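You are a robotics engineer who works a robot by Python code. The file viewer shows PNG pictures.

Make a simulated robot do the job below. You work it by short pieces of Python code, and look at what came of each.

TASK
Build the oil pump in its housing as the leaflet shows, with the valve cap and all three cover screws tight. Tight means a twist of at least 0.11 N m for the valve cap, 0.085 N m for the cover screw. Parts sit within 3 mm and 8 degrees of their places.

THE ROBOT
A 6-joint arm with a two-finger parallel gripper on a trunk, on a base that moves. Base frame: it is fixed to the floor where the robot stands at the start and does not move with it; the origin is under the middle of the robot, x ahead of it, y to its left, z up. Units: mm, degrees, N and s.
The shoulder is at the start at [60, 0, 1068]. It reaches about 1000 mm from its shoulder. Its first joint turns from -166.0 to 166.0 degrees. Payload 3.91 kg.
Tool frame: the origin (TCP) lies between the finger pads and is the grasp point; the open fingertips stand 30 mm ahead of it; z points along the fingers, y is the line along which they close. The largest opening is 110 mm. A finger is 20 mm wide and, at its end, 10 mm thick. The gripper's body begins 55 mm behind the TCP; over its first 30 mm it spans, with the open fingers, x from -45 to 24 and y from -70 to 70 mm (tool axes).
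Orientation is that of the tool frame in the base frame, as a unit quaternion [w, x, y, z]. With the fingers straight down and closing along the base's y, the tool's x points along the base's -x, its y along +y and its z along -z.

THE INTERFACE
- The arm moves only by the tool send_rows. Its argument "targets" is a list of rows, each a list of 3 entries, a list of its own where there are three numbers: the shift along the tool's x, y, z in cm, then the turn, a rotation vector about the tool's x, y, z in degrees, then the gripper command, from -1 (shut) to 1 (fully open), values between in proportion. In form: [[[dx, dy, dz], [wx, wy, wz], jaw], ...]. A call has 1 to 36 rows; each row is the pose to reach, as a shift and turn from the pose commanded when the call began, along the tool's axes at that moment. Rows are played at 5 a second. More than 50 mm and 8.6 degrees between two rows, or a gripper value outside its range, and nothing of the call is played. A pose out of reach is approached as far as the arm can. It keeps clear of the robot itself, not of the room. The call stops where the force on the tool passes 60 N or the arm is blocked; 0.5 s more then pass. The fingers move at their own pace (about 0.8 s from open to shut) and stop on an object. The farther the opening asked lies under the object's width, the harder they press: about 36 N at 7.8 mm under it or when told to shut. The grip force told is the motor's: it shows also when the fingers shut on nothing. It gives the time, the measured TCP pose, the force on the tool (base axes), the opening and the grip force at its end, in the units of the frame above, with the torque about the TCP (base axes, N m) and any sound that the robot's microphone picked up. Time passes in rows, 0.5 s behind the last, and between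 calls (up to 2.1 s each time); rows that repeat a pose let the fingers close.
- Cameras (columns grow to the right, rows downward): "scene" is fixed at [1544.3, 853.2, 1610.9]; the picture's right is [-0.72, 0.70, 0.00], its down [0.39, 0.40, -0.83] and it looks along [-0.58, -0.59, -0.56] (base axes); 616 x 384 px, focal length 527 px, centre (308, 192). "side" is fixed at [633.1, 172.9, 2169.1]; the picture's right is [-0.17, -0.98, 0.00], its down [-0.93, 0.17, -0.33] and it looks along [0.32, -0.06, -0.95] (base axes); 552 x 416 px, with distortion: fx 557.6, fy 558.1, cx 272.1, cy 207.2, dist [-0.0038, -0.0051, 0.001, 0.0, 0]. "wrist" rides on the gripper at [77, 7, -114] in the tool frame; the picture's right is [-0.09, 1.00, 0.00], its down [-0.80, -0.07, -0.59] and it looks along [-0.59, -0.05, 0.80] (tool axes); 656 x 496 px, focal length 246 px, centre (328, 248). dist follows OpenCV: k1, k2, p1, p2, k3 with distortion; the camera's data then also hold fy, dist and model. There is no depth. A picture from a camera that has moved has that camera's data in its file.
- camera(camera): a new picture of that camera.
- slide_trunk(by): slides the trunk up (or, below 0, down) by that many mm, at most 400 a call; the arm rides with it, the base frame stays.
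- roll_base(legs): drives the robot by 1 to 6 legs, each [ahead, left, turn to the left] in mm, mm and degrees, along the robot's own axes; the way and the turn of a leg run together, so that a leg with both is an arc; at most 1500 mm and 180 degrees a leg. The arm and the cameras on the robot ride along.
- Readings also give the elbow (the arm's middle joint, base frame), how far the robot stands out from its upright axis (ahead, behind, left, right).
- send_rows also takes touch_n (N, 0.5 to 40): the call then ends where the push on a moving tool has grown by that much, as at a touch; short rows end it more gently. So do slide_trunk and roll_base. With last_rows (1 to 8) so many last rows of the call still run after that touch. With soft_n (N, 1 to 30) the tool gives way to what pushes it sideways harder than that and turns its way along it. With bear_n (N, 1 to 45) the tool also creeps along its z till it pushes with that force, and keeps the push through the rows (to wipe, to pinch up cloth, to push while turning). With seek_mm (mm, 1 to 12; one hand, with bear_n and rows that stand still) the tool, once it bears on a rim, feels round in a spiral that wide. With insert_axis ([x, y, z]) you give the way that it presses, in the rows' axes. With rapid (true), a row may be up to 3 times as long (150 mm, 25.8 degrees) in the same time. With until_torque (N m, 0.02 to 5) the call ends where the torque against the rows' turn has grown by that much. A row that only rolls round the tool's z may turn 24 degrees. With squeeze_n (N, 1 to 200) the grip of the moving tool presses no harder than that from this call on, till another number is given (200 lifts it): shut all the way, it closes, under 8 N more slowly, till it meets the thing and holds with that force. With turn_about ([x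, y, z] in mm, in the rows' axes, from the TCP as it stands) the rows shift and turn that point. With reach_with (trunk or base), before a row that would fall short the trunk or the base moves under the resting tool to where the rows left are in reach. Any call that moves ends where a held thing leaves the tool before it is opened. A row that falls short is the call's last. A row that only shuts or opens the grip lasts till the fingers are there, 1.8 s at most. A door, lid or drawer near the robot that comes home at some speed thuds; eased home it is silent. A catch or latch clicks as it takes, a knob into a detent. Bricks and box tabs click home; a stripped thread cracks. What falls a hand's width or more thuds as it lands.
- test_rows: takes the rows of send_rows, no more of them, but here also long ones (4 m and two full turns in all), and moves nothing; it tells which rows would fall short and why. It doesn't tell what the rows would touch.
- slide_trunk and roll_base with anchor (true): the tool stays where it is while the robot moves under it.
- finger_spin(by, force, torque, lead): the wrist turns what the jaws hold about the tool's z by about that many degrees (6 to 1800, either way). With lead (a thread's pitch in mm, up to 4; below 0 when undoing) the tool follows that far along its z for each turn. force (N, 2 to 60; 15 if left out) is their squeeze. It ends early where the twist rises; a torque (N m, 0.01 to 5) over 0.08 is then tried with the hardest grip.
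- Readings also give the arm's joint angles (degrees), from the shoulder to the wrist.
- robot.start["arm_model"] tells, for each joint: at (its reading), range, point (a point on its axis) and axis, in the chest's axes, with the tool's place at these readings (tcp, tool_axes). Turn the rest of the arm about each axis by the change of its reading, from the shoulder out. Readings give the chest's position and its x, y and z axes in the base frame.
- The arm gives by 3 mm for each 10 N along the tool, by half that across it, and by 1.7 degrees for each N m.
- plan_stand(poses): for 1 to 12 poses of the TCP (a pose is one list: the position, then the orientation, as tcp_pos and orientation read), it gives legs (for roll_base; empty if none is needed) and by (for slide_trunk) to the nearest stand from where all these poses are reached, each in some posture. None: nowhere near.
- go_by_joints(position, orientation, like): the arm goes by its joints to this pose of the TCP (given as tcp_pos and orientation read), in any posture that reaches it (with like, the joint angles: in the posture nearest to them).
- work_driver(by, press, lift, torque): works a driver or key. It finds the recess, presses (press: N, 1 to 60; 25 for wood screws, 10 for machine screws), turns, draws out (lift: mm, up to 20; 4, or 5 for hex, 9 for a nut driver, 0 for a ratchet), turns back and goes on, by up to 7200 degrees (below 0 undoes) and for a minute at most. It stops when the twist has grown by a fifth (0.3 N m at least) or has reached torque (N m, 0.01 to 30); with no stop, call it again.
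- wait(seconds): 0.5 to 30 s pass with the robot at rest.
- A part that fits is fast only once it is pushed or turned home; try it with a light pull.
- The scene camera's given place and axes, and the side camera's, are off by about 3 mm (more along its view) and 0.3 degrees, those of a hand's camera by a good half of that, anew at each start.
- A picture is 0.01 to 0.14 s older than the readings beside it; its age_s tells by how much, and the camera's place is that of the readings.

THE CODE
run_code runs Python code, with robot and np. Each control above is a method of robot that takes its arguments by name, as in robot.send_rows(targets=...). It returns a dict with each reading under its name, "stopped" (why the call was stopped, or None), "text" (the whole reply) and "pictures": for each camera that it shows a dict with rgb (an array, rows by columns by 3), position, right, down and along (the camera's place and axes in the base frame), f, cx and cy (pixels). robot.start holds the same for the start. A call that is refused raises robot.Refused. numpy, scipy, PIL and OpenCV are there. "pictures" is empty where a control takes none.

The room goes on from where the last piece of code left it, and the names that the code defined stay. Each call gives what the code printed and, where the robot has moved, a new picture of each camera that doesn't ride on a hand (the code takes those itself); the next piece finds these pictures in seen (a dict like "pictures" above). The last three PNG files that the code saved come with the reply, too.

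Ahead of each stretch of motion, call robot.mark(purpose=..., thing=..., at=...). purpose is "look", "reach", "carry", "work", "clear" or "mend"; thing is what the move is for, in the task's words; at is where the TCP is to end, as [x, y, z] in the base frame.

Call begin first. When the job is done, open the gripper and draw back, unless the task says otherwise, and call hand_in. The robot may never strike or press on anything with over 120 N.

Request:
begin()

```text
The code runs in /workdir/runs/start0.
time_s: 0.0
tcp_pos: [158.2, 314.0, 1179.5]
orientation: [0.001, -0.001, 1.0, -0.001]
contact_force: [-1.0, -1.2, 0.5]
ft_torque: [0.05, 0.01, 0.03]
grip_width: 109.9
finger_force: 0.1
joint angles: [-84.2, 3.6, 0.0, 96.9, 0.0, 79.5, 84.2]
elbow: [55.8, -26.5, 1498.9]
trunk travel left (down, up): [-483.0, 57.0]
robot x, y, heading: [3.6, -2.7, 0.0]
stands out: [280.0, 280.0, 385.0, 280.0]
chest position: [-0.7, 0.8, 1067.7]
chest axes: [[1.0, 0.0, 0.0004], [0.0, 1.0, -0.0007], [-0.0004, 0.0007, 1.0]]
at 0 s; pictures: scene, side
```

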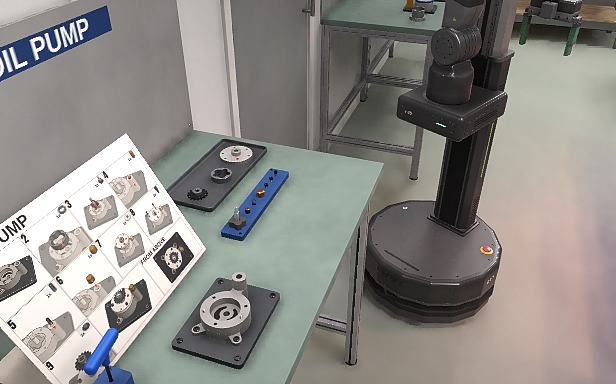

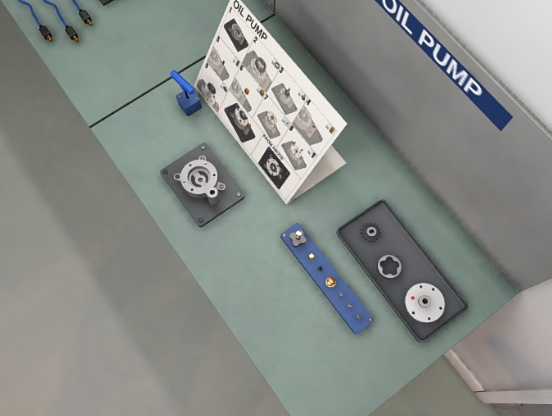

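```python
import json
from PIL import Image
print(robot.start.keys())
print(robot.start['text'])
print(robot.start['arm_model'])
print([m for m in dir(robot) if not m.startswith('_')])
for k,p in robot.start['pictures'].items():
    print(k,{a:b for a,b in p.items() if a!='rgb'})
    im=Image.fromarray(p['rgb']); im.resize((im.width*3,im.height*3),Image.LANCZOS).save(k+'.png')
r=robot.camera(camera='wrist')
p=r['pictures']['wrist'];print({a:b for a,b in p.items() if a!='rgb'})
Image.fromarray(p['rgb']).save('w.png')
```

```text
dict_keys(['stopped', 'text', 'time_s', 'tcp_pos', 'orientation', 'contact_force', 'ft_torque', 'grip_width', 'finger_force', 'joint angles', 'elbow', 'trunk travel left (down, up)', 'robot x, y, heading', 'stands out', 'chest position', 'chest axes', 'pictures', 'arm_model'])
time_s: 0.0
tcp_pos: [158.2, 314.0, 1179.5]
orientation: [0.001, -0.001, 1.0, -0.001]
contact_force: [-1.0, -1.2, 0.5]
ft_torque: [0.05, 0.01, 0.03]
grip_width: 109.9
finger_force: 0.1
joint angles: [-84.2, 3.6, 0.0, 96.9, 0.0, 79.5, 84.2]
elbow: [55.8, -26.5, 1498.9]
trunk travel left (down, up): [-483.0, 57.0]
robot x, y, heading: [3.6, -2.7, 0.0]
stands out: [280.0, 280.0, 385.0, 280.0]
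chest position: [-0.7, 0.8, 1067.7]
chest axes: [[1.0, 0.0, 0.0004], [0.0, 1.0, -0.0007], [-0.0004, 0.0007, 1.0]]
{'at': [-84.18, 3.6, 0.0, 96.91, 0.0, 79.5, 84.18], 'range': [[-164.0, 164.0], [-84.0, 118.0], [0.0, 0.0], [2.0, 152.0], [-164.0, 164.0], [-115.0, 115.0], [-172.0, 172.0]], 'point': [[60.3, -0.6, -179.9], [60.4, -0.7, 0.1], [61.2, 7.3, 128.8], [58.2, -23.7, 432.4], [68.7, 79.9, 362.3], [157.9, 312.8, 317.7], [157.9, 312.8, 247.7]], 'axis': [[-0.0004, 0.0007, -1.0], [-0.9949, 0.1013, 0.0004], [0.0, 0.0, 0.0], [-0.9949, 0.1013, 0.0004], [0.0996, 0.9783, -0.1818], [-0.9949, 0.1013, 0.0004], [-0.0003, 0.0006, -1.0]], 'slides': [False, False, False, False, False, False, False], 'tcp': [157.8, 312.9, 112.7], 'tool_axes': [[-1.0, -0.0001, 0.0003], [-0.0001, 1.0, 0.0006], [-0.0003, 0.0006, -1.0]]}
['Refused', 'start']
scene {'position': array([1544.3,  853.2, 1610.9]), 'right': array([-0.716 ,  0.6982,  0.    ]), 'down': array([ 0.3893,  0.3992, -0.8301]), 'along': array([-0.5795, -0.5943, -0.5576]), 'f': 527.1, 'cx': 308.0, 'cy': 192.0, 'age_s': 0.071}
wrist {'position': array([  81. ,  320.7, 1294.2]), 'right': array([ 8.780e-02,  9.961e-01, -7.000e-04]), 'down': array([ 0.7991, -0.07  ,  0.5972]), 'along': array([ 0.5949, -0.0531, -0.802 ]), 'f': 246.0, 'cx': 328.0, 'cy': 248.0, 'age_s': 0.028}
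side {'position': array([ 633.1,  172.9, 2169.1]), 'right': array([-0.1747, -0.9846,  0.    ]), 'down': array([-0.9307,  0.1651, -0.3263]), 'along': array([ 0.3213, -0.057 , -0.9453]), 'f': 557.6, 'cx': 272.1, 'cy': 207.2, 'fy': 558.1, 'dist': array([-0.0038, -0.0051,  0.001 ,  0.    ,  0.    ]), 'model': 'radial', 'age_s': 0.09}
{'position': array([  81. ,  320.7, 1294.2]), 'right': array([ 8.780e-02,  9.961e-01, -7.000e-04]), 'down': array([ 0.7991, -0.07  ,  0.5972]), 'along': array([ 0.5949, -0.0531, -0.802 ]), 'f': 246.0, 'cx': 328.0, 'cy': 248.0, 'age_s': 0.028}
at 0 s; pictures: wrist.png, side.png, w.png
```

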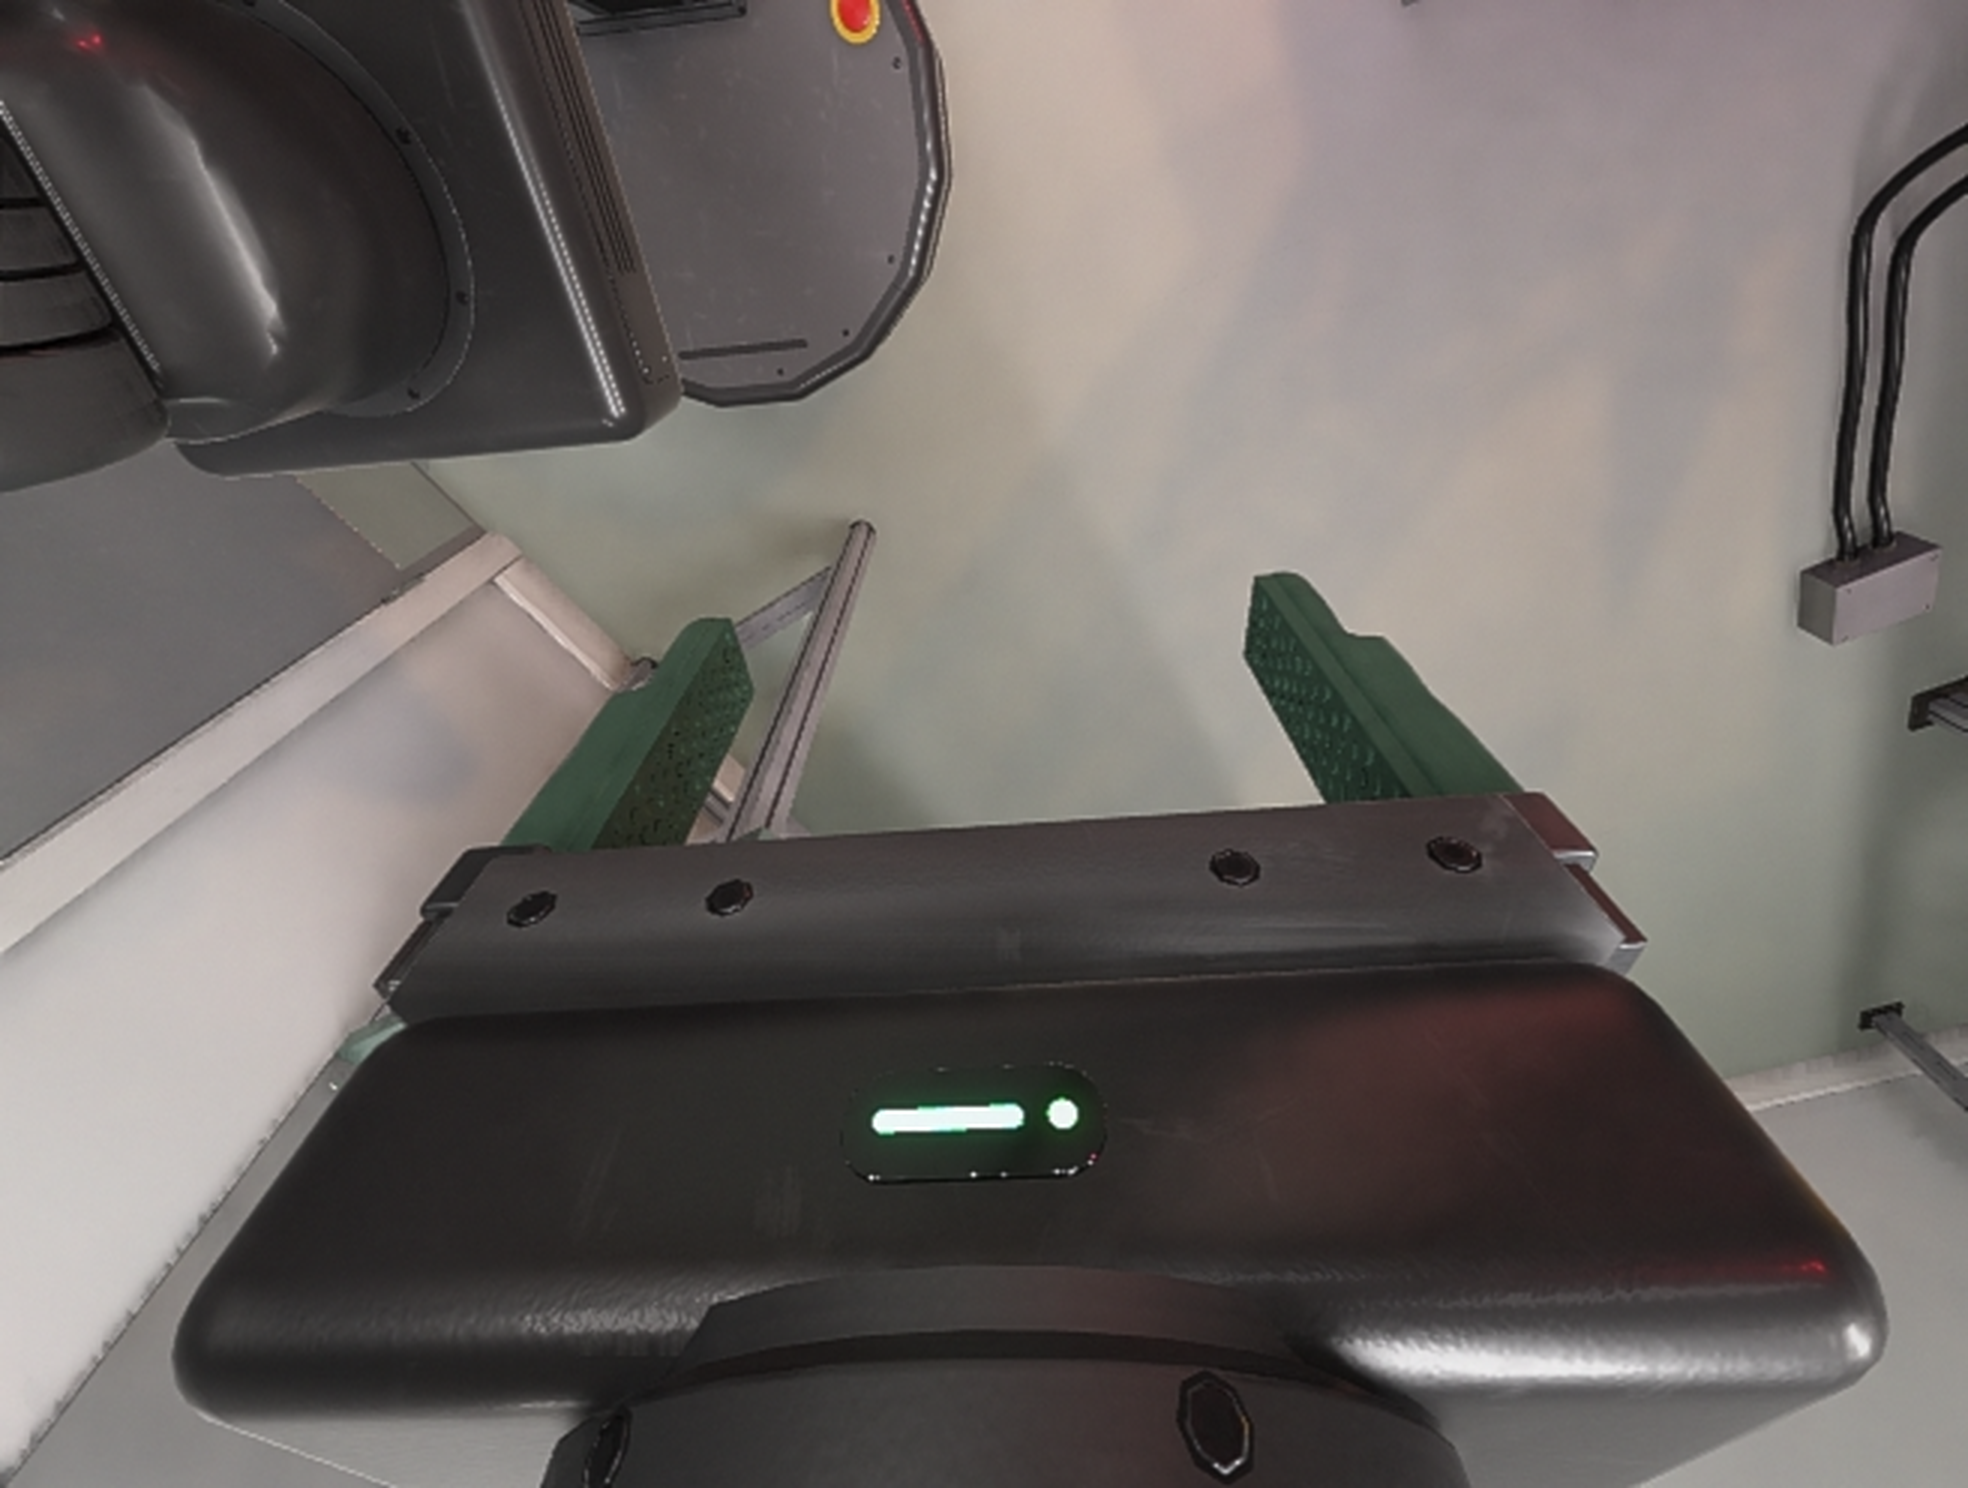

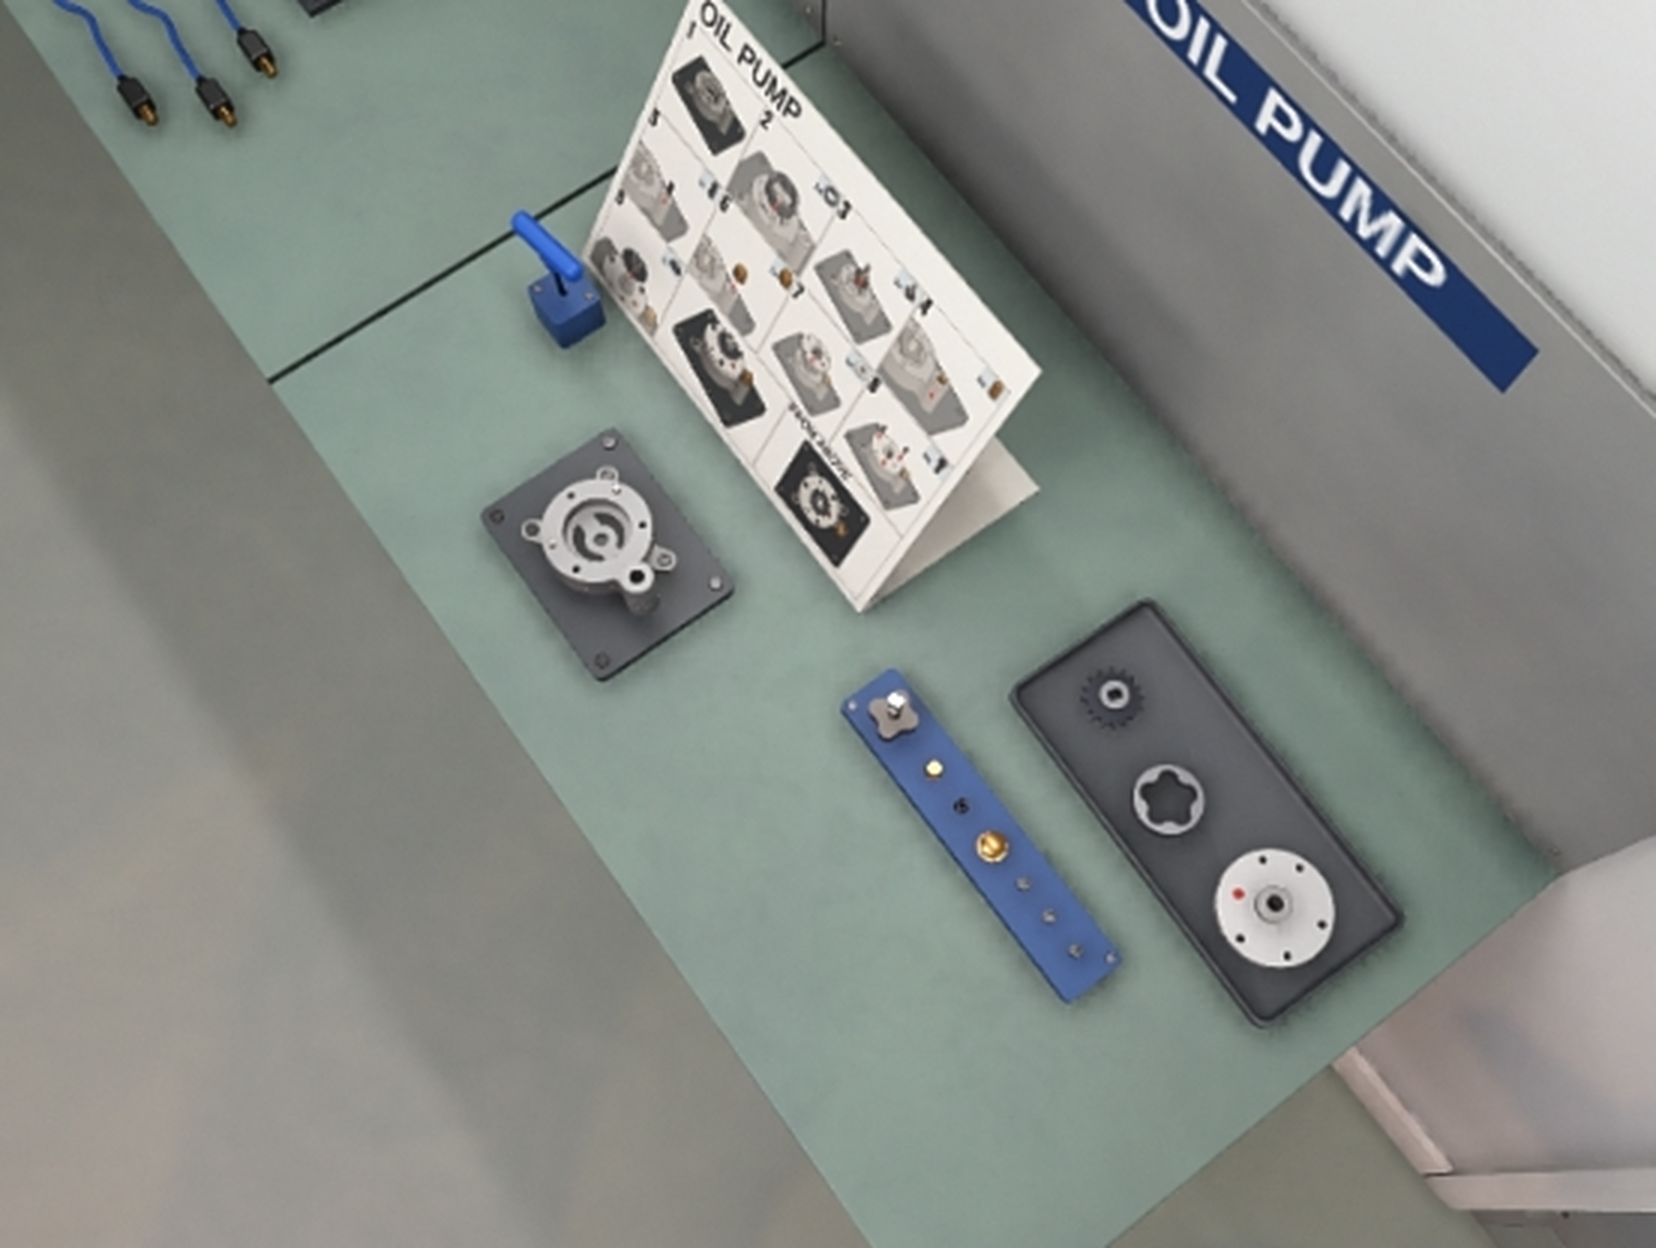

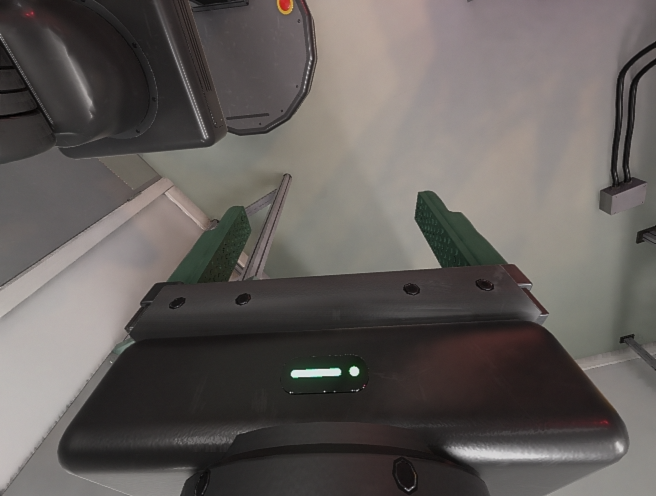

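```python
import cv2
from scipy.spatial.transform import Rotation as Ro
def snap(cam,n=1):
    ps=[robot.camera(camera=cam)['pictures'][cam] for i in range(n)]
    p=dict(ps[-1]); p['rgb']=np.mean([q['rgb'].astype(float) for q in ps],0).round().astype(np.uint8); return p
def crop(p,box,s,name,grid=0,gain=1.0):
    x0,y0,x1,y1=box
    a=p['rgb'] if isinstance(p,dict) else p
    im=Image.fromarray(a).crop(box).resize((int((x1-x0)*s),int((y1-y0)*s)),Image.BICUBIC)
    a=np.array(im)
    if gain!=1: a=(255*(a/255.)**(1/gain)).astype(np.uint8)
    if grid:
        for x in range((x0//grid+1)*grid,x1,grid):
            X=int((x-x0)*s); cv2.line(a,(X,0),(X,10),(255,255,0),1); cv2.putText(a,str(x),(X-12,22),0,0.4,(255,255,0),1)
        for y in range((y0//grid+1)*grid,y1,grid):
            Y=int((y-y0)*s); cv2.line(a,(0,Y),(10,Y),(255,255,0),1); cv2.putText(a,str(y),(12,Y+4),0,0.4,(255,255,0),1)
    Image.fromarray(a).save(name)
sc0=snap('scene',8); sd0=snap('side',8)
crop(sc0,(0,120,220,384),6,'a.png')
crop(sc0,(150,125,310,384),6,'b.png',20)
crop(sd0,(190,0,355,210),7,'c.png')
```

```text
at 0 s; pictures: a.png, b.png, c.png
```

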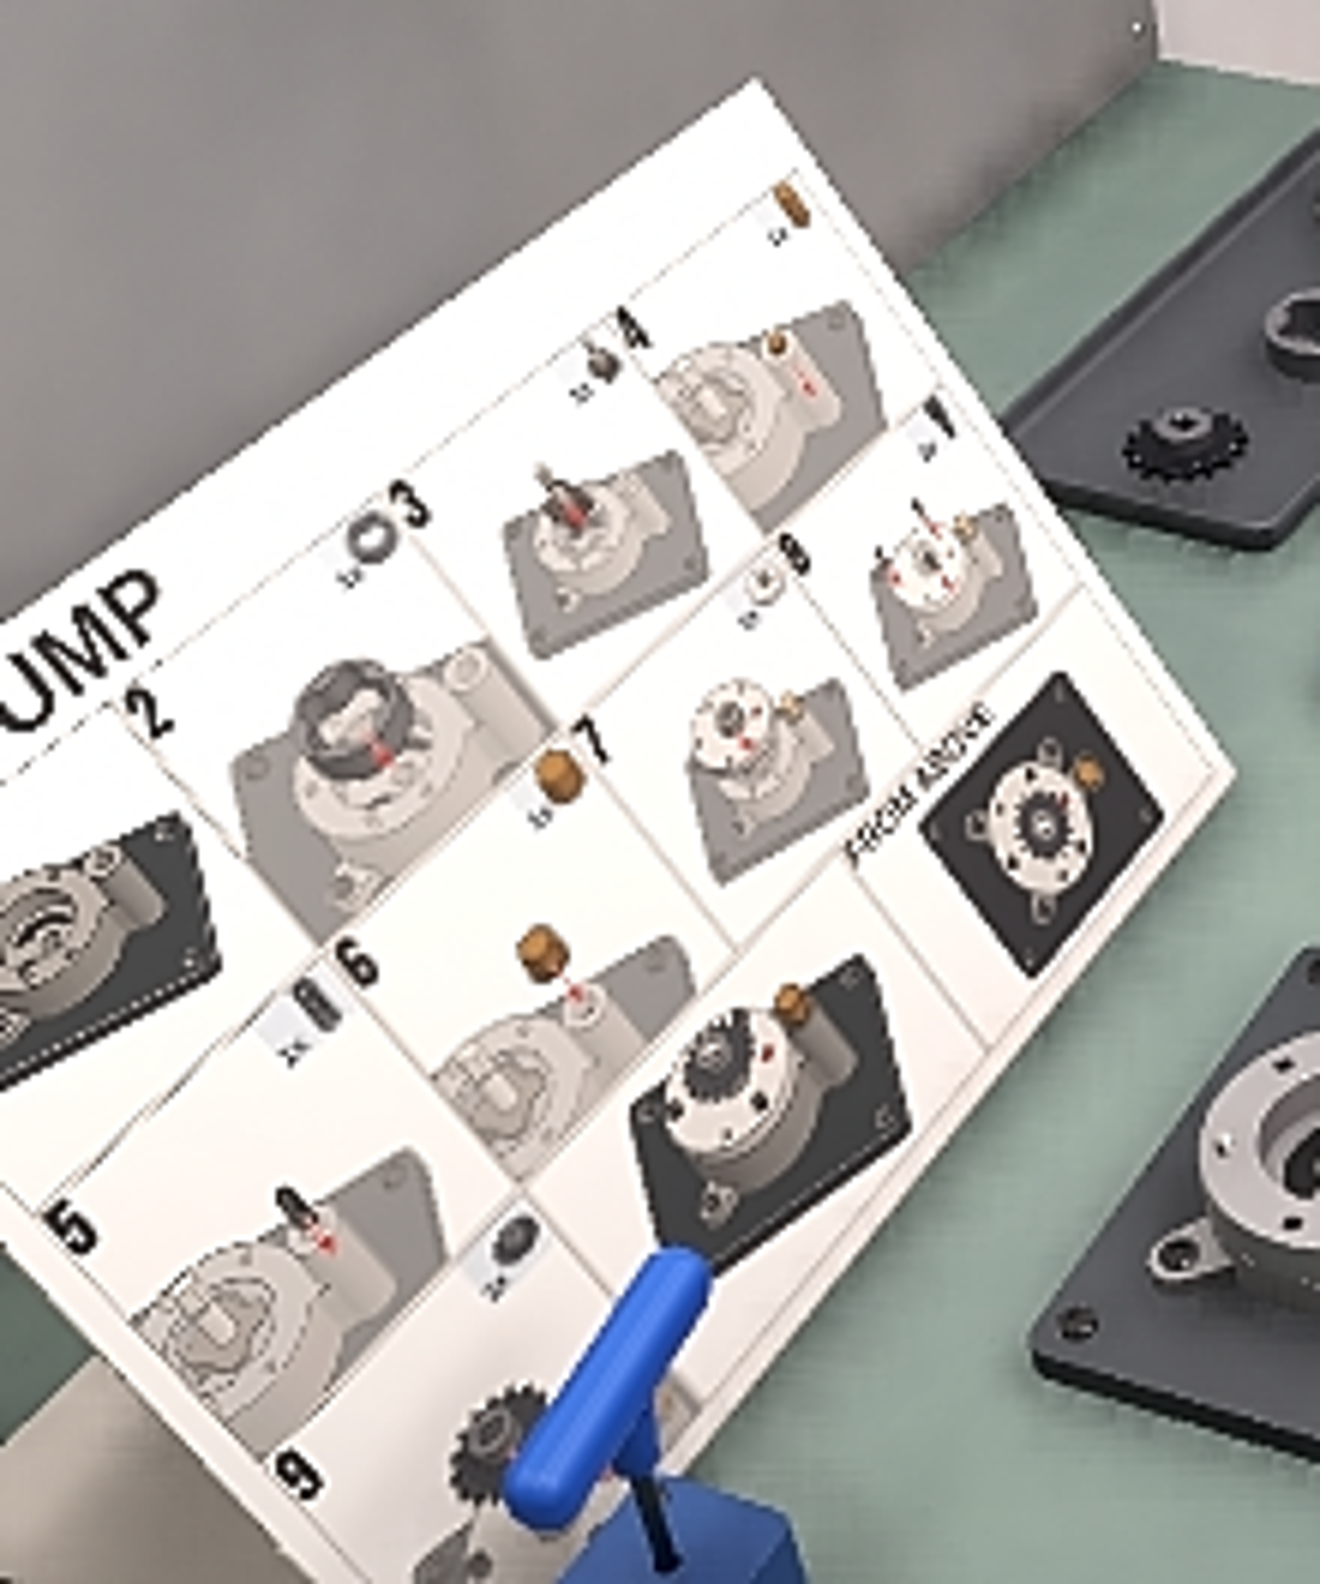

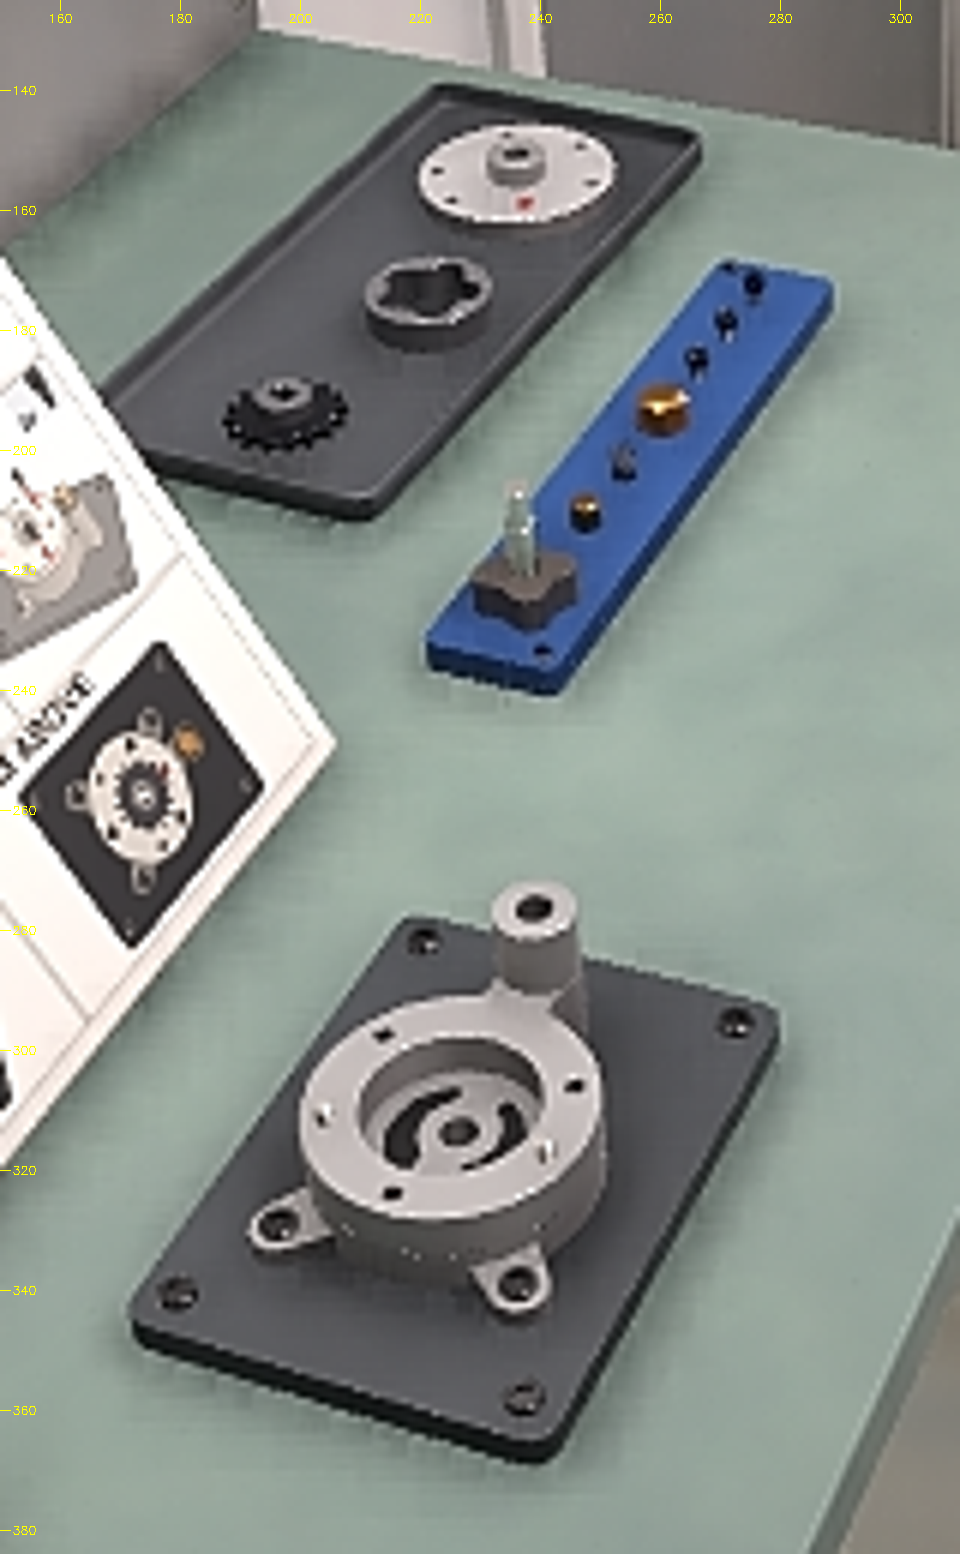

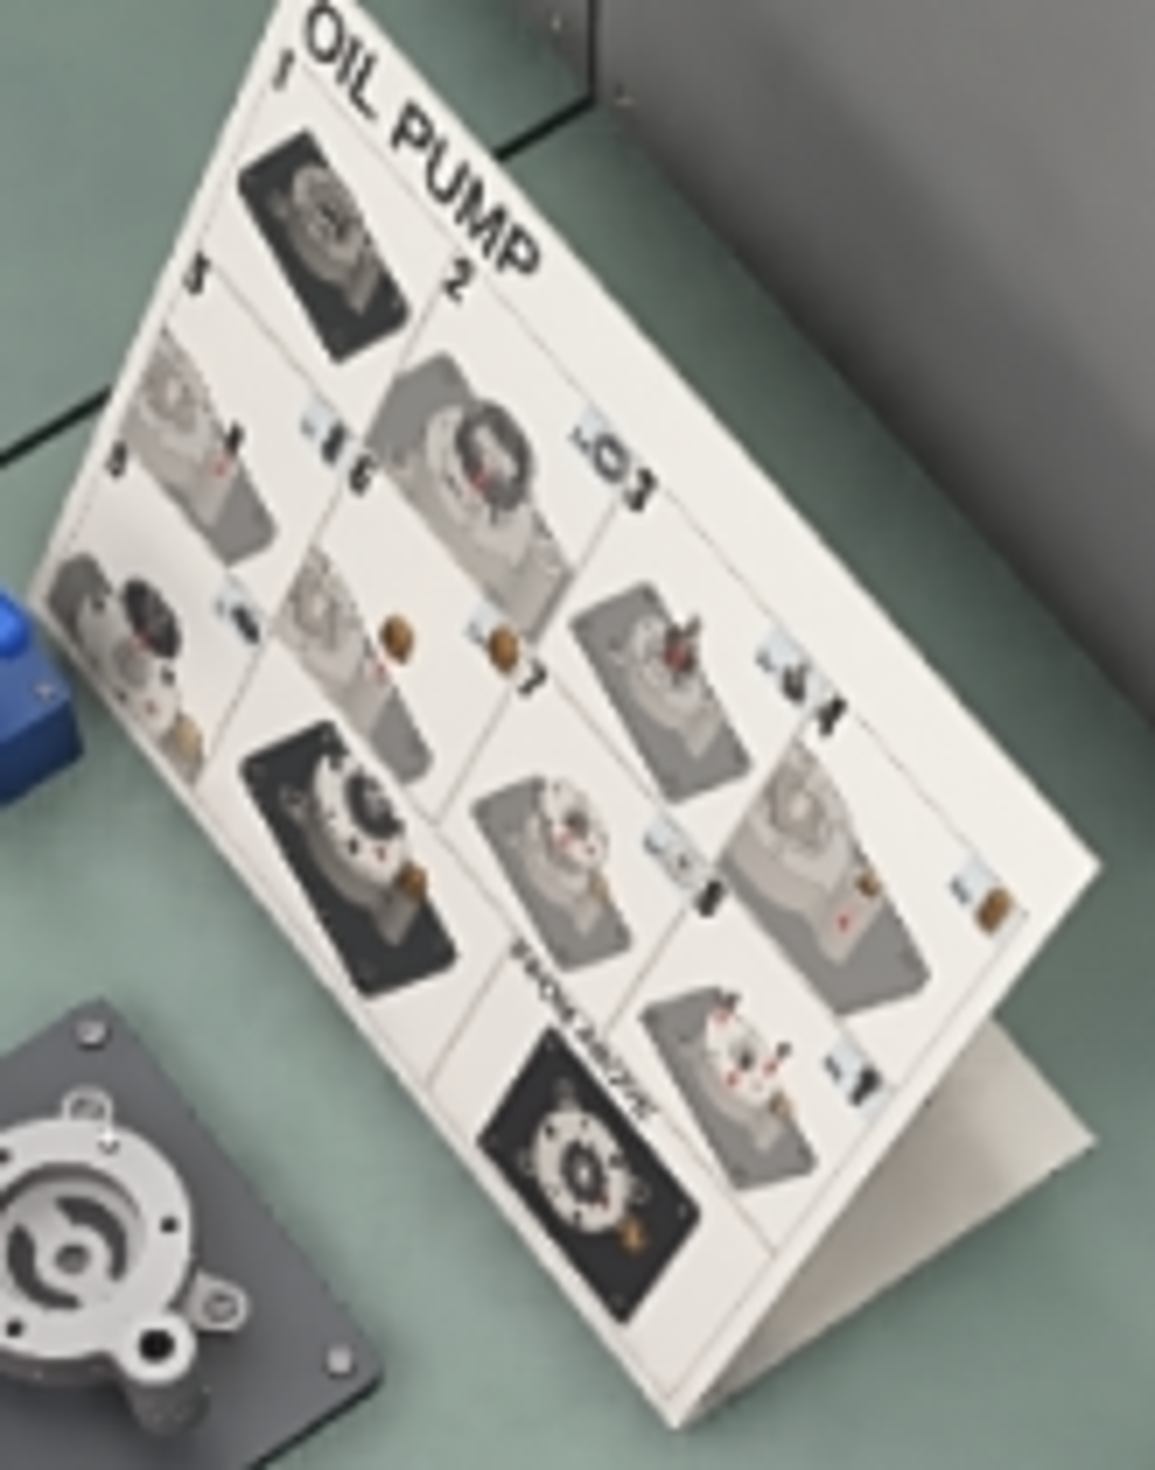

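```python
crop(sd0,(150,60,255,235),8,'a.png',10)
crop(sd0,(270,190,480,350),7,'b.png',10)
crop(sc0,(60,260,300,384),6,'c.png',10)
```

```text
at 0 s; pictures: a.png, b.png, c.png
```

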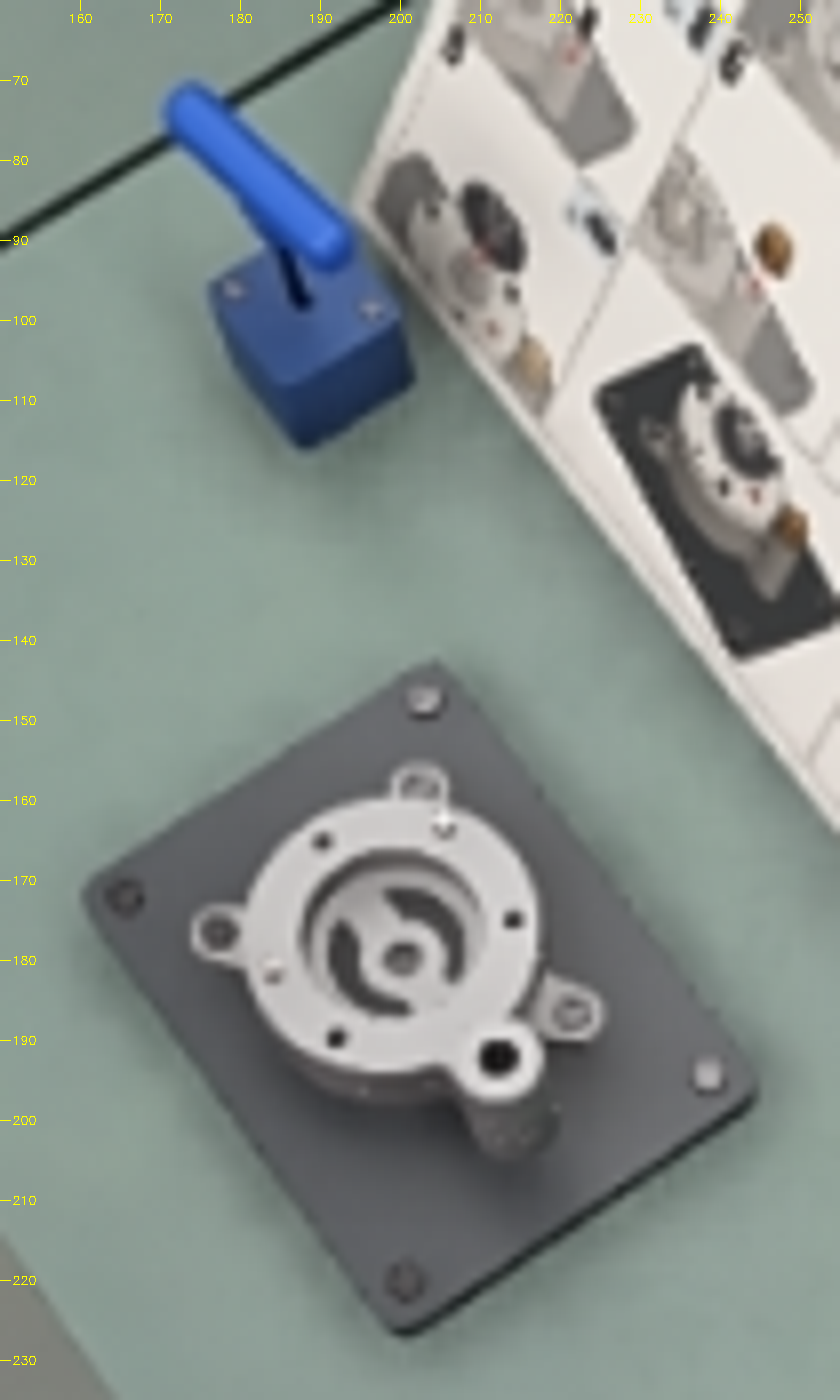

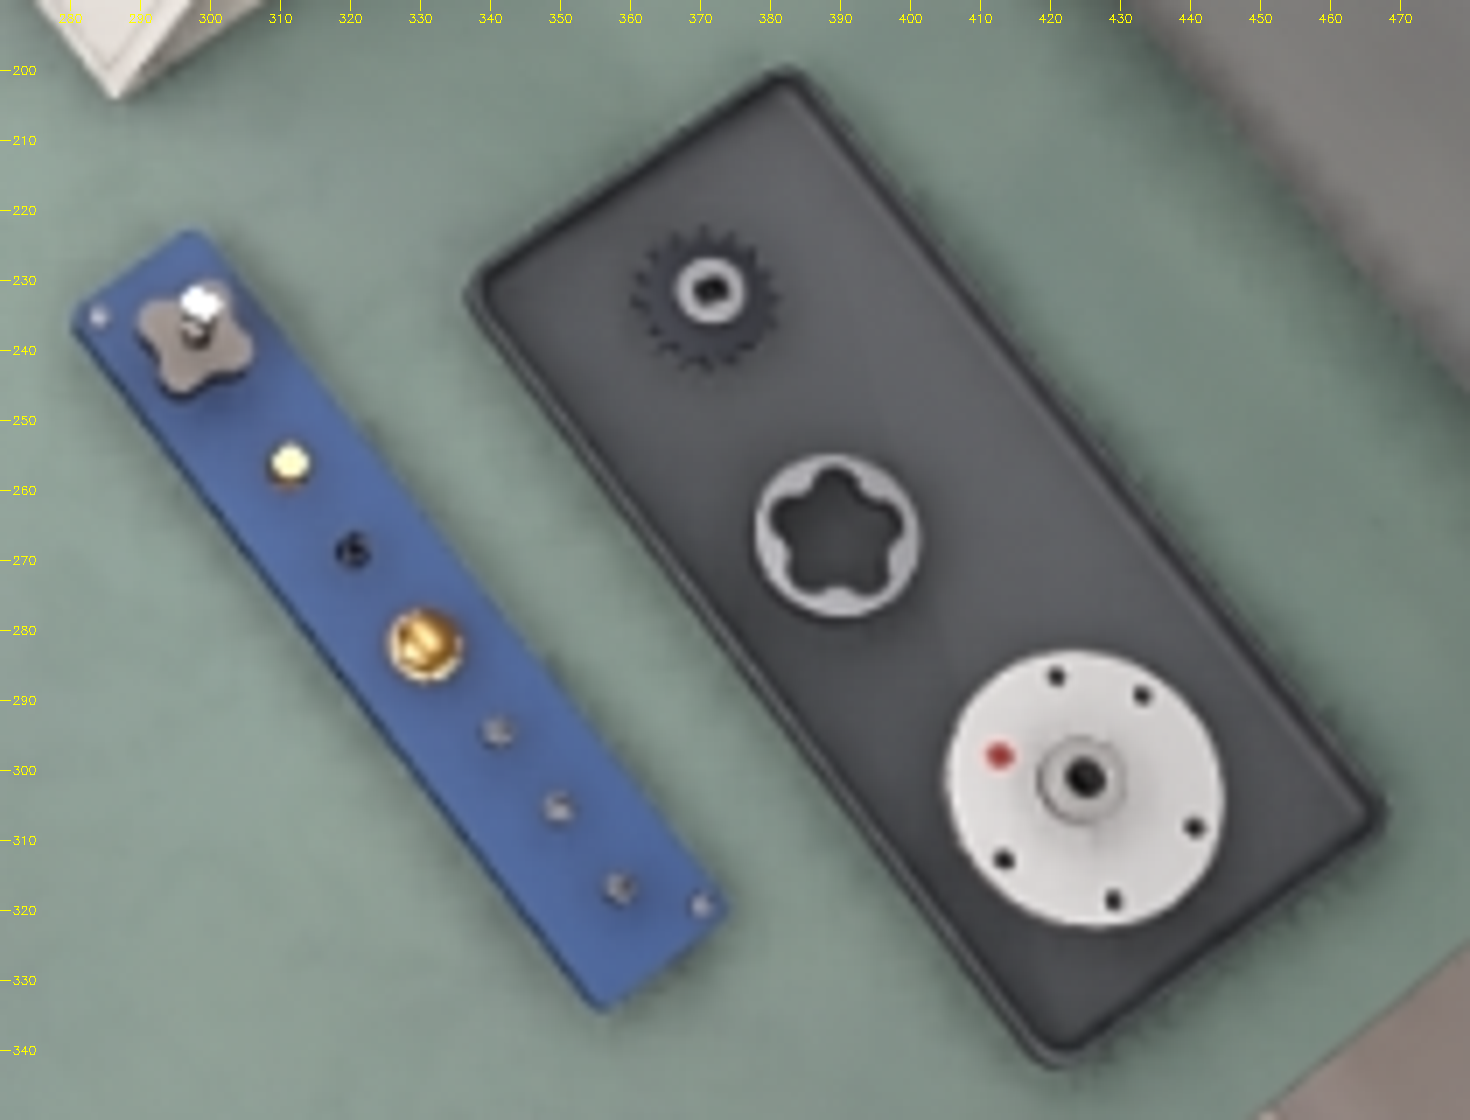

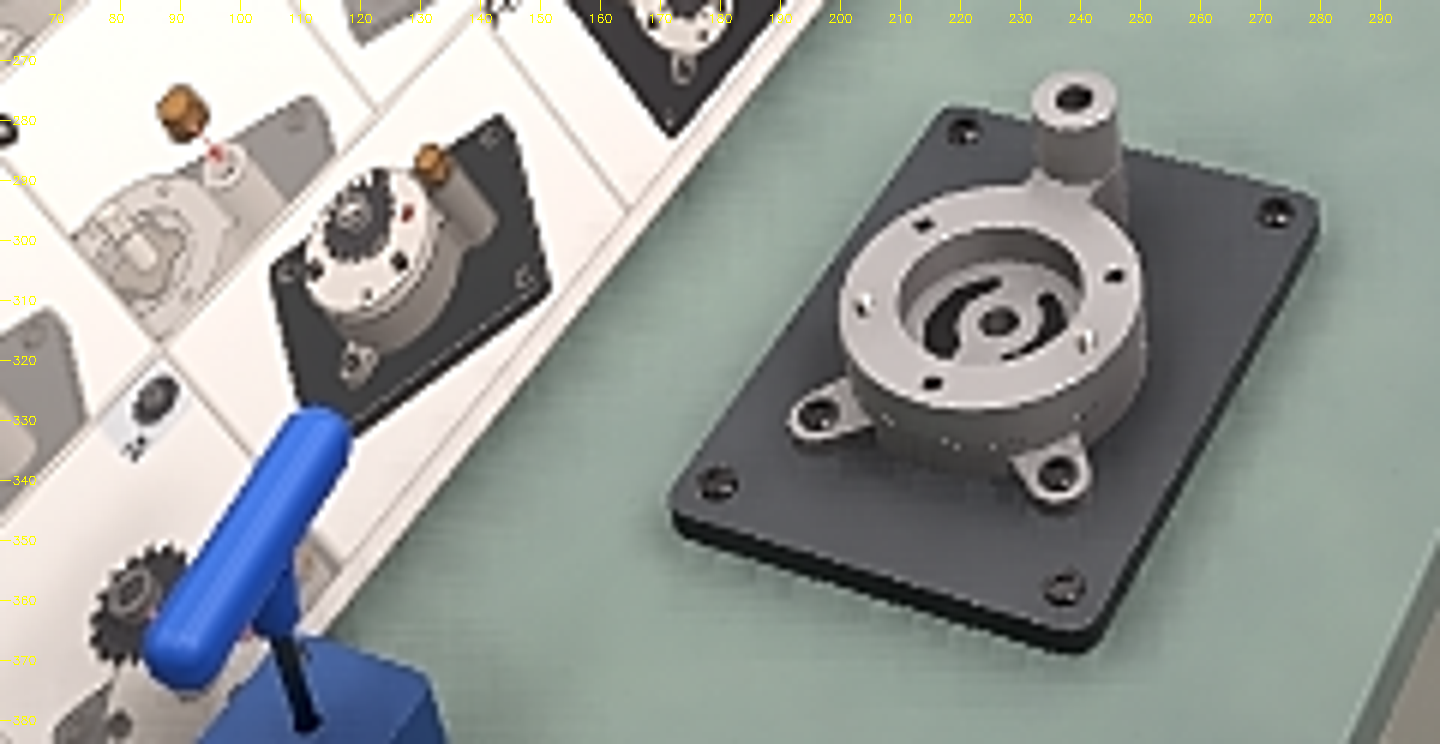

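```python
np.set_printoptions(precision=2,suppress=True,linewidth=150)
def camR(p): return np.array([p['right'],p['down'],p['along']]).T
def ray(p,uv):
    x=(uv[0]-p['cx'])/p['f']; y=(uv[1]-p['cy'])/p.get('fy',p['f'])
    if 'dist' in p:
        x,y=cv2.undistortPoints(np.array([[[x,y]]],float),np.eye(3),np.array(p['dist'],float))[0,0]
    d=camR(p)@np.array([x,y,1.]); return np.array(p['position'],float),d/np.linalg.norm(d)
def proj(p,P):
    P=np.asarray(P,float); q=(P-p['position'])@camR(p); x=q[...,0]/q[...,2]; y=q[...,1]/q[...,2]
    if 'dist' in p:
        k1,k2,p1,p2,k3=p['dist']; r2=x*x+y*y; k=1+k1*r2+k2*r2*r2
        x,y=x*k+2*p1*x*y+p2*(r2+2*x*x),y*k+p1*(r2+2*y*y)+2*p2*x*y
    return np.stack([x*p['f']+p['cx'],y*p.get('fy',p['f'])+p['cy']],-1)
def onz(p,uv,z):
    o,d=ray(p,uv); return o+d*(z-o[2])/d[2]
def tri(obs):
    A=np.zeros((3,3));b=np.zeros(3);rs=[ray(p,uv) for p,uv in obs]
    for o,d in rs:
        M=np.eye(3)-np.outer(d,d);A+=M;b+=M@o
    X=np.linalg.solve(A,b)
    return X,np.array([np.linalg.norm(np.cross(X-o,d)) for o,d in rs])
A=lambda x,y:(150+x/8,60+y/8)
B=lambda x,y:(270+x/7,190+y/7)
C=lambda x,y:(60+x/6,260+y/6)
D=lambda x,y:(150+x/6,125+y/6)
pts={'valve':(A(498,1057),C(1074,98)),'h1':(A(513,919),C(923,224)),'h2':(A(322,841),C(933,383)),'h3':(A(336,1038),C(1115,275)),
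'bore':(A(402,958),C(998,321)),'pin1':(A(443,820),C(866,299)),'pin2':(A(273,966),C(1087,338)),
'pl1':(A(424,699),C(718,483)),'pl2':(A(124,898),C(1064,588)),'pl3':(A(405,1280),C(1275,212)),'pl4':(A(708,1075),C(963,130)),
'keyhole':(A(302,304),C(309,724)),'keyA':(A(188,108),C(187,650)),'keyB':(A(329,243),C(318,440)),
'shaft':(B(202,300),D(518,487)),'piston':(B(290,461),D(585,503)),'spring':(B(353,548),D(624,451)),'cap':(B(426,642),D(663,400)),
's1':(B(498,730),D(697,354)),'s2':(B(559,806),D(726,317)),'s3':(B(621,886),D(754,281)),
'sprk':(B(711,290),D(284,392)),'outer':(B(838,535),D(429,290)),'cover':(B(1085,777),D(516,154)),'red':(B(1000,755),D(525,203)),
'c1':(B(1057,677),D(452,200)),'c2':(B(1143,695),D(437,171)),'c3':(B(1195,827),D(507,136)),'c4':(B(1114,900),D(581,147)),'c5':(B(1004,860),D(592,183)),
'b1':(B(98,317),D(542,651)),'b2':(B(702,905),D(728,267)),'leafcorner':(B(115,98),D(336,742)),'leaftop':((1041/3,371/3),(756/6,120+78/6))}
P0={}
for k,(a,b) in pts.items():
    X,e=tri([(sd0,a),(sc0,b)]);P0[k]=X;print(k,X,e)
zt=P0['leafcorner'][2]
for uv in [(3,0),(90,127),(290,415),(372,415),(520,292),(275,15)]: print(uv,onz(sd0,uv,zt))
for uv in [(384,163),(286,383),(193,130)]: print(uv,onz(sc0,uv,zt))
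print(onz(sc0,(351,364),0))
```

```text
valve [1120.45  231.58  920.27] [0.44 0.44]
h1 [1174.39  221.72  895.58] [0.62 0.62]
h2 [1210.64  276.53  895.2 ] [0.44 0.44]
h3 [1144.99  280.49  895.52] [0.58 0.58]
bore [1174.18  258.08  879.97] [0.74 0.74]
pin1 [1208.22  238.8   900.35] [0.25 0.25]
pin2 [1169.58  296.81  899.2 ] [0.36 0.36]
pl1 [1266.52  240.59  866.98] [0.06 0.06]
pl2 [1215.64  342.7   866.14] [0.83 0.83]
pl3 [1074.1   272.22  866.96] [0.61 0.61]
pl4 [1124.09  170.32  867.14] [0.79 0.79]
keyhole [1399.08  258.75  896.29] [0.63 0.63]
keyA [1426.55  280.57  972.35] [0.87 0.87]
keyB [1372.27  243.15  972.52] [0.01 0.01]
shaft [983.97  47.32 922.05] [0.08 0.08]
piston [935.7   23.84 878.17] [0.71 0.71]
spring [902.56   8.67 879.54] [1.2 1.2]
cap [867.07  -8.97 879.31] [1.3 1.3]
s1 [833.98 -26.27 879.06] [1.15 1.15]
s2 [805.75 -40.52 878.77] [0.85 0.85]
s3 [776.83 -54.96 878.18] [0.94 0.94]
sprk [ 971.41 -132.57  872.83] [1.13 1.13]
outer [ 879.58 -154.82  873.52] [1.24 1.24]
cover [ 784.81 -213.56  881.16] [1.37 1.37]
red [ 798.21 -191.    869.55] [1.35 1.35]
c1 [ 820.51 -216.81  869.37] [1.61 1.61]
c2 [ 809.45 -243.47  869.57] [1.46 1.46]
c3 [ 763.89 -249.01  868.51] [1.43 1.43]
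c4 [ 745.23 -216.01  868.49] [1.21 1.21]
c5 [ 764.34 -183.49  869.69] [1.48 1.48]
b1 [999.88  77.82 869.5 ] [1.24 1.24]
b2 [767.71 -82.07 869.43] [1.84 1.84]
leafcorner [1080.65   56.91  859.98] [0.68 0.68]
leaftop [1145.97  -78.29 1118.64] [0.56 0.56]
(3, 0) [1829.45  741.9   859.98]
(90, 127) [1379.78  524.19  859.98]
(290, 415) [595.46 139.57 859.98]
(372, 415) [563.89 -38.14 859.98]
(520, 292) [ 767.65 -445.59  859.98]
(275, 15) [1641.42  -14.29  859.98]
(384, 163) [511.41  96.9  859.98]
(286, 383) [1186.9   434.36  859.98]
(193, 130) [ 778.49 -442.4   859.98]
[550.94  61.67   0.  ]
at 0 s; pictures: none, as the robot has not moved
```

```python
w0=robot.start['pictures']['wrist']
for uv in [(600,208),(610,214),(637,238),(622,340),(610,90),(287,175),(560,365),(650,350)]: print(uv,onz(w0,uv,0))
for a,b in [('pl1','pl4'),('pl2','pl3'),('shaft','s3')]:
    d=P0[a]-P0[b];print(np.degrees(np.arctan2(d[1],d[0])),np.linalg.norm(d[:2]))
TH=26.3
U=np.array([np.cos(np.radians(TH)),np.sin(np.radians(TH)),0]);V=np.array([U[1],-U[0],0]);O=np.array([511.4,96.9,0]);Z=np.array([0,0,1.])
for k in P0: print(k,(P0[k]-O)@np.array([U,V,Z]).T)
def Rdown(yaw): # yaw: horizontal direction in which the wrist camera looks (tool -x)
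    return Ro.from_euler('z',yaw,degrees=True).as_matrix()@np.diag([-1,1,-1.])
def quat(R):
    q=Ro.from_matrix(R).as_quat();return [q[3],q[0],q[1],q[2]]
def q2R(q): return Ro.from_quat([q[1],q[2],q[3],q[0]]).as_matrix()
poses=[list(map(float,list(P0[k]+[0,0,dz])+quat(Rdown(TH-90)))) for k,dz in [('cover',20),('cover',120),('bore',30),('keyA',120),('sprk',20),('s3',20)]]
print(robot.plan_stand(poses=poses)['text'])
```

```text
(600, 208) [ 889.33 1844.7     0.  ]
(610, 214) [ 936.31 1926.42    0.  ]
(637, 238) [1133.54 2199.74    0.  ]
(622, 340) [2311.39 2802.34    0.  ]
(610, 90) [ 279.88 1557.48    0.  ]
(287, 175) [534.56  58.52   0.  ]
(560, 365) [2720.58 2449.36    0.  ]
(650, 350) [2507.57 3168.08    0.  ]
26.25832236934711 158.8125868250163
26.472969952888516 158.1227637230477
26.280229819186694 231.01594815800186
valve [605.67 149.12 920.27]
h1 [649.67 181.85 895.58]
h2 [706.45 148.78 895.2 ]
h3 [649.35 116.14 895.52]
bore [665.59 149.16 879.97]
pin1 [687.56 181.53 900.35]
pin2 [678.63 112.41 899.2 ]
pl1 [740.61 205.76 866.98]
pl2 [740.25  91.67 866.14]
pl3 [582.13  92.15 866.96]
pl4 [581.8  205.64 867.14]
keyhole [867.5  248.21 896.29]
keyA [901.8  240.82 972.35]
keyB [836.56 250.31 972.52]
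shaft [401.68 253.83 922.05]
piston [348.01 253.5  878.17]
spring [311.58 252.41 879.54]
cap [271.95 252.5  879.31]
s1 [234.61 253.35 879.06]
s2 [202.99 253.61 878.77]
s3 [170.67 253.75 878.18]
sprk [310.72 409.53 872.83]
outer [218.54 388.79 873.52]
cover [107.55 399.47 881.16]
red [129.56 385.18 869.55]
c1 [138.12 418.2  869.37]
c2 [116.39 437.2  869.57]
c3 [ 73.09 421.98 868.51]
c4 [ 70.99 384.12 868.49]
c5 [102.53 363.43 869.69]
b1 [429.46 233.54 869.5 ]
b2 [150.49 274.01 869.43]
leafcorner [492.61 288.07 859.98]
leaftop [ 491.26  438.22 1118.64]
legs: [[750.0, 450.0, 0.0]]
by: 0.0
at 0 s; pictures: scene, side
```

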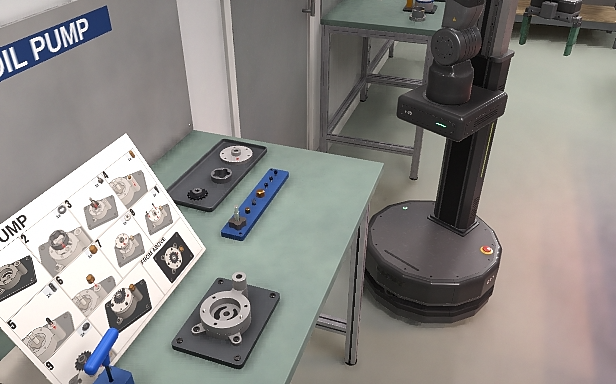

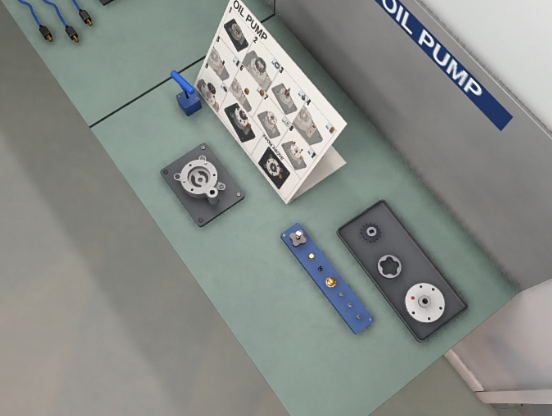

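```python
tg=O+430*U-310*V; th=np.radians(TH-90)
ch=np.linalg.norm(tg[:2]); a0=np.arctan2(tg[1],tg[0])-th/2; L=ch*(th/2)/np.sin(th/2)
print(tg,L*np.cos(a0),L*np.sin(a0))
end=tg+Ro.from_euler('z',th).apply([158,314,1179.5])
robot.mark(purpose='reach',thing='outer rotor of the oil pump',at=[float(x) for x in end])
r=robot.roll_base(legs=[[float(L*np.cos(a0)),float(L*np.sin(a0)),float(TH-90)]])
print(r['text'])
w=snap('wrist');crop(w,(0,0,656,496),2,'w.png')
```

```text
[759.54 565.33   0.  ] 365.3808207076366 928.0812847186859
time_s: 5.4
tcp_pos: [1115.1, 563.6, 1178.7]
orientation: [-0.001, 0.529, 0.849, -0.001]
contact_force: [0.4, -0.5, -0.4]
ft_torque: [0.01, 0.0, -0.04]
grip_width: 109.9
finger_force: 0.1
joint angles: [-84.2, 3.6, 0.0, 96.9, 0.0, 79.5, 84.2]
elbow: [768.9, 504.5, 1498.6]
trunk travel left (down, up): [-483.0, 57.0]
robot x, y, heading: [762.9, 564.3, -63.9]
stands out: [280.0, 280.0, 385.0, 280.0]
chest position: [764.7, 565.5, 1067.4]
chest axes: [[0.4421, -0.897, 0.0003], [0.897, 0.4421, -0.0007], [0.0005, 0.0006, 1.0]]
cut short: leg 1
at 5 s; pictures: scene, side, w.png
```

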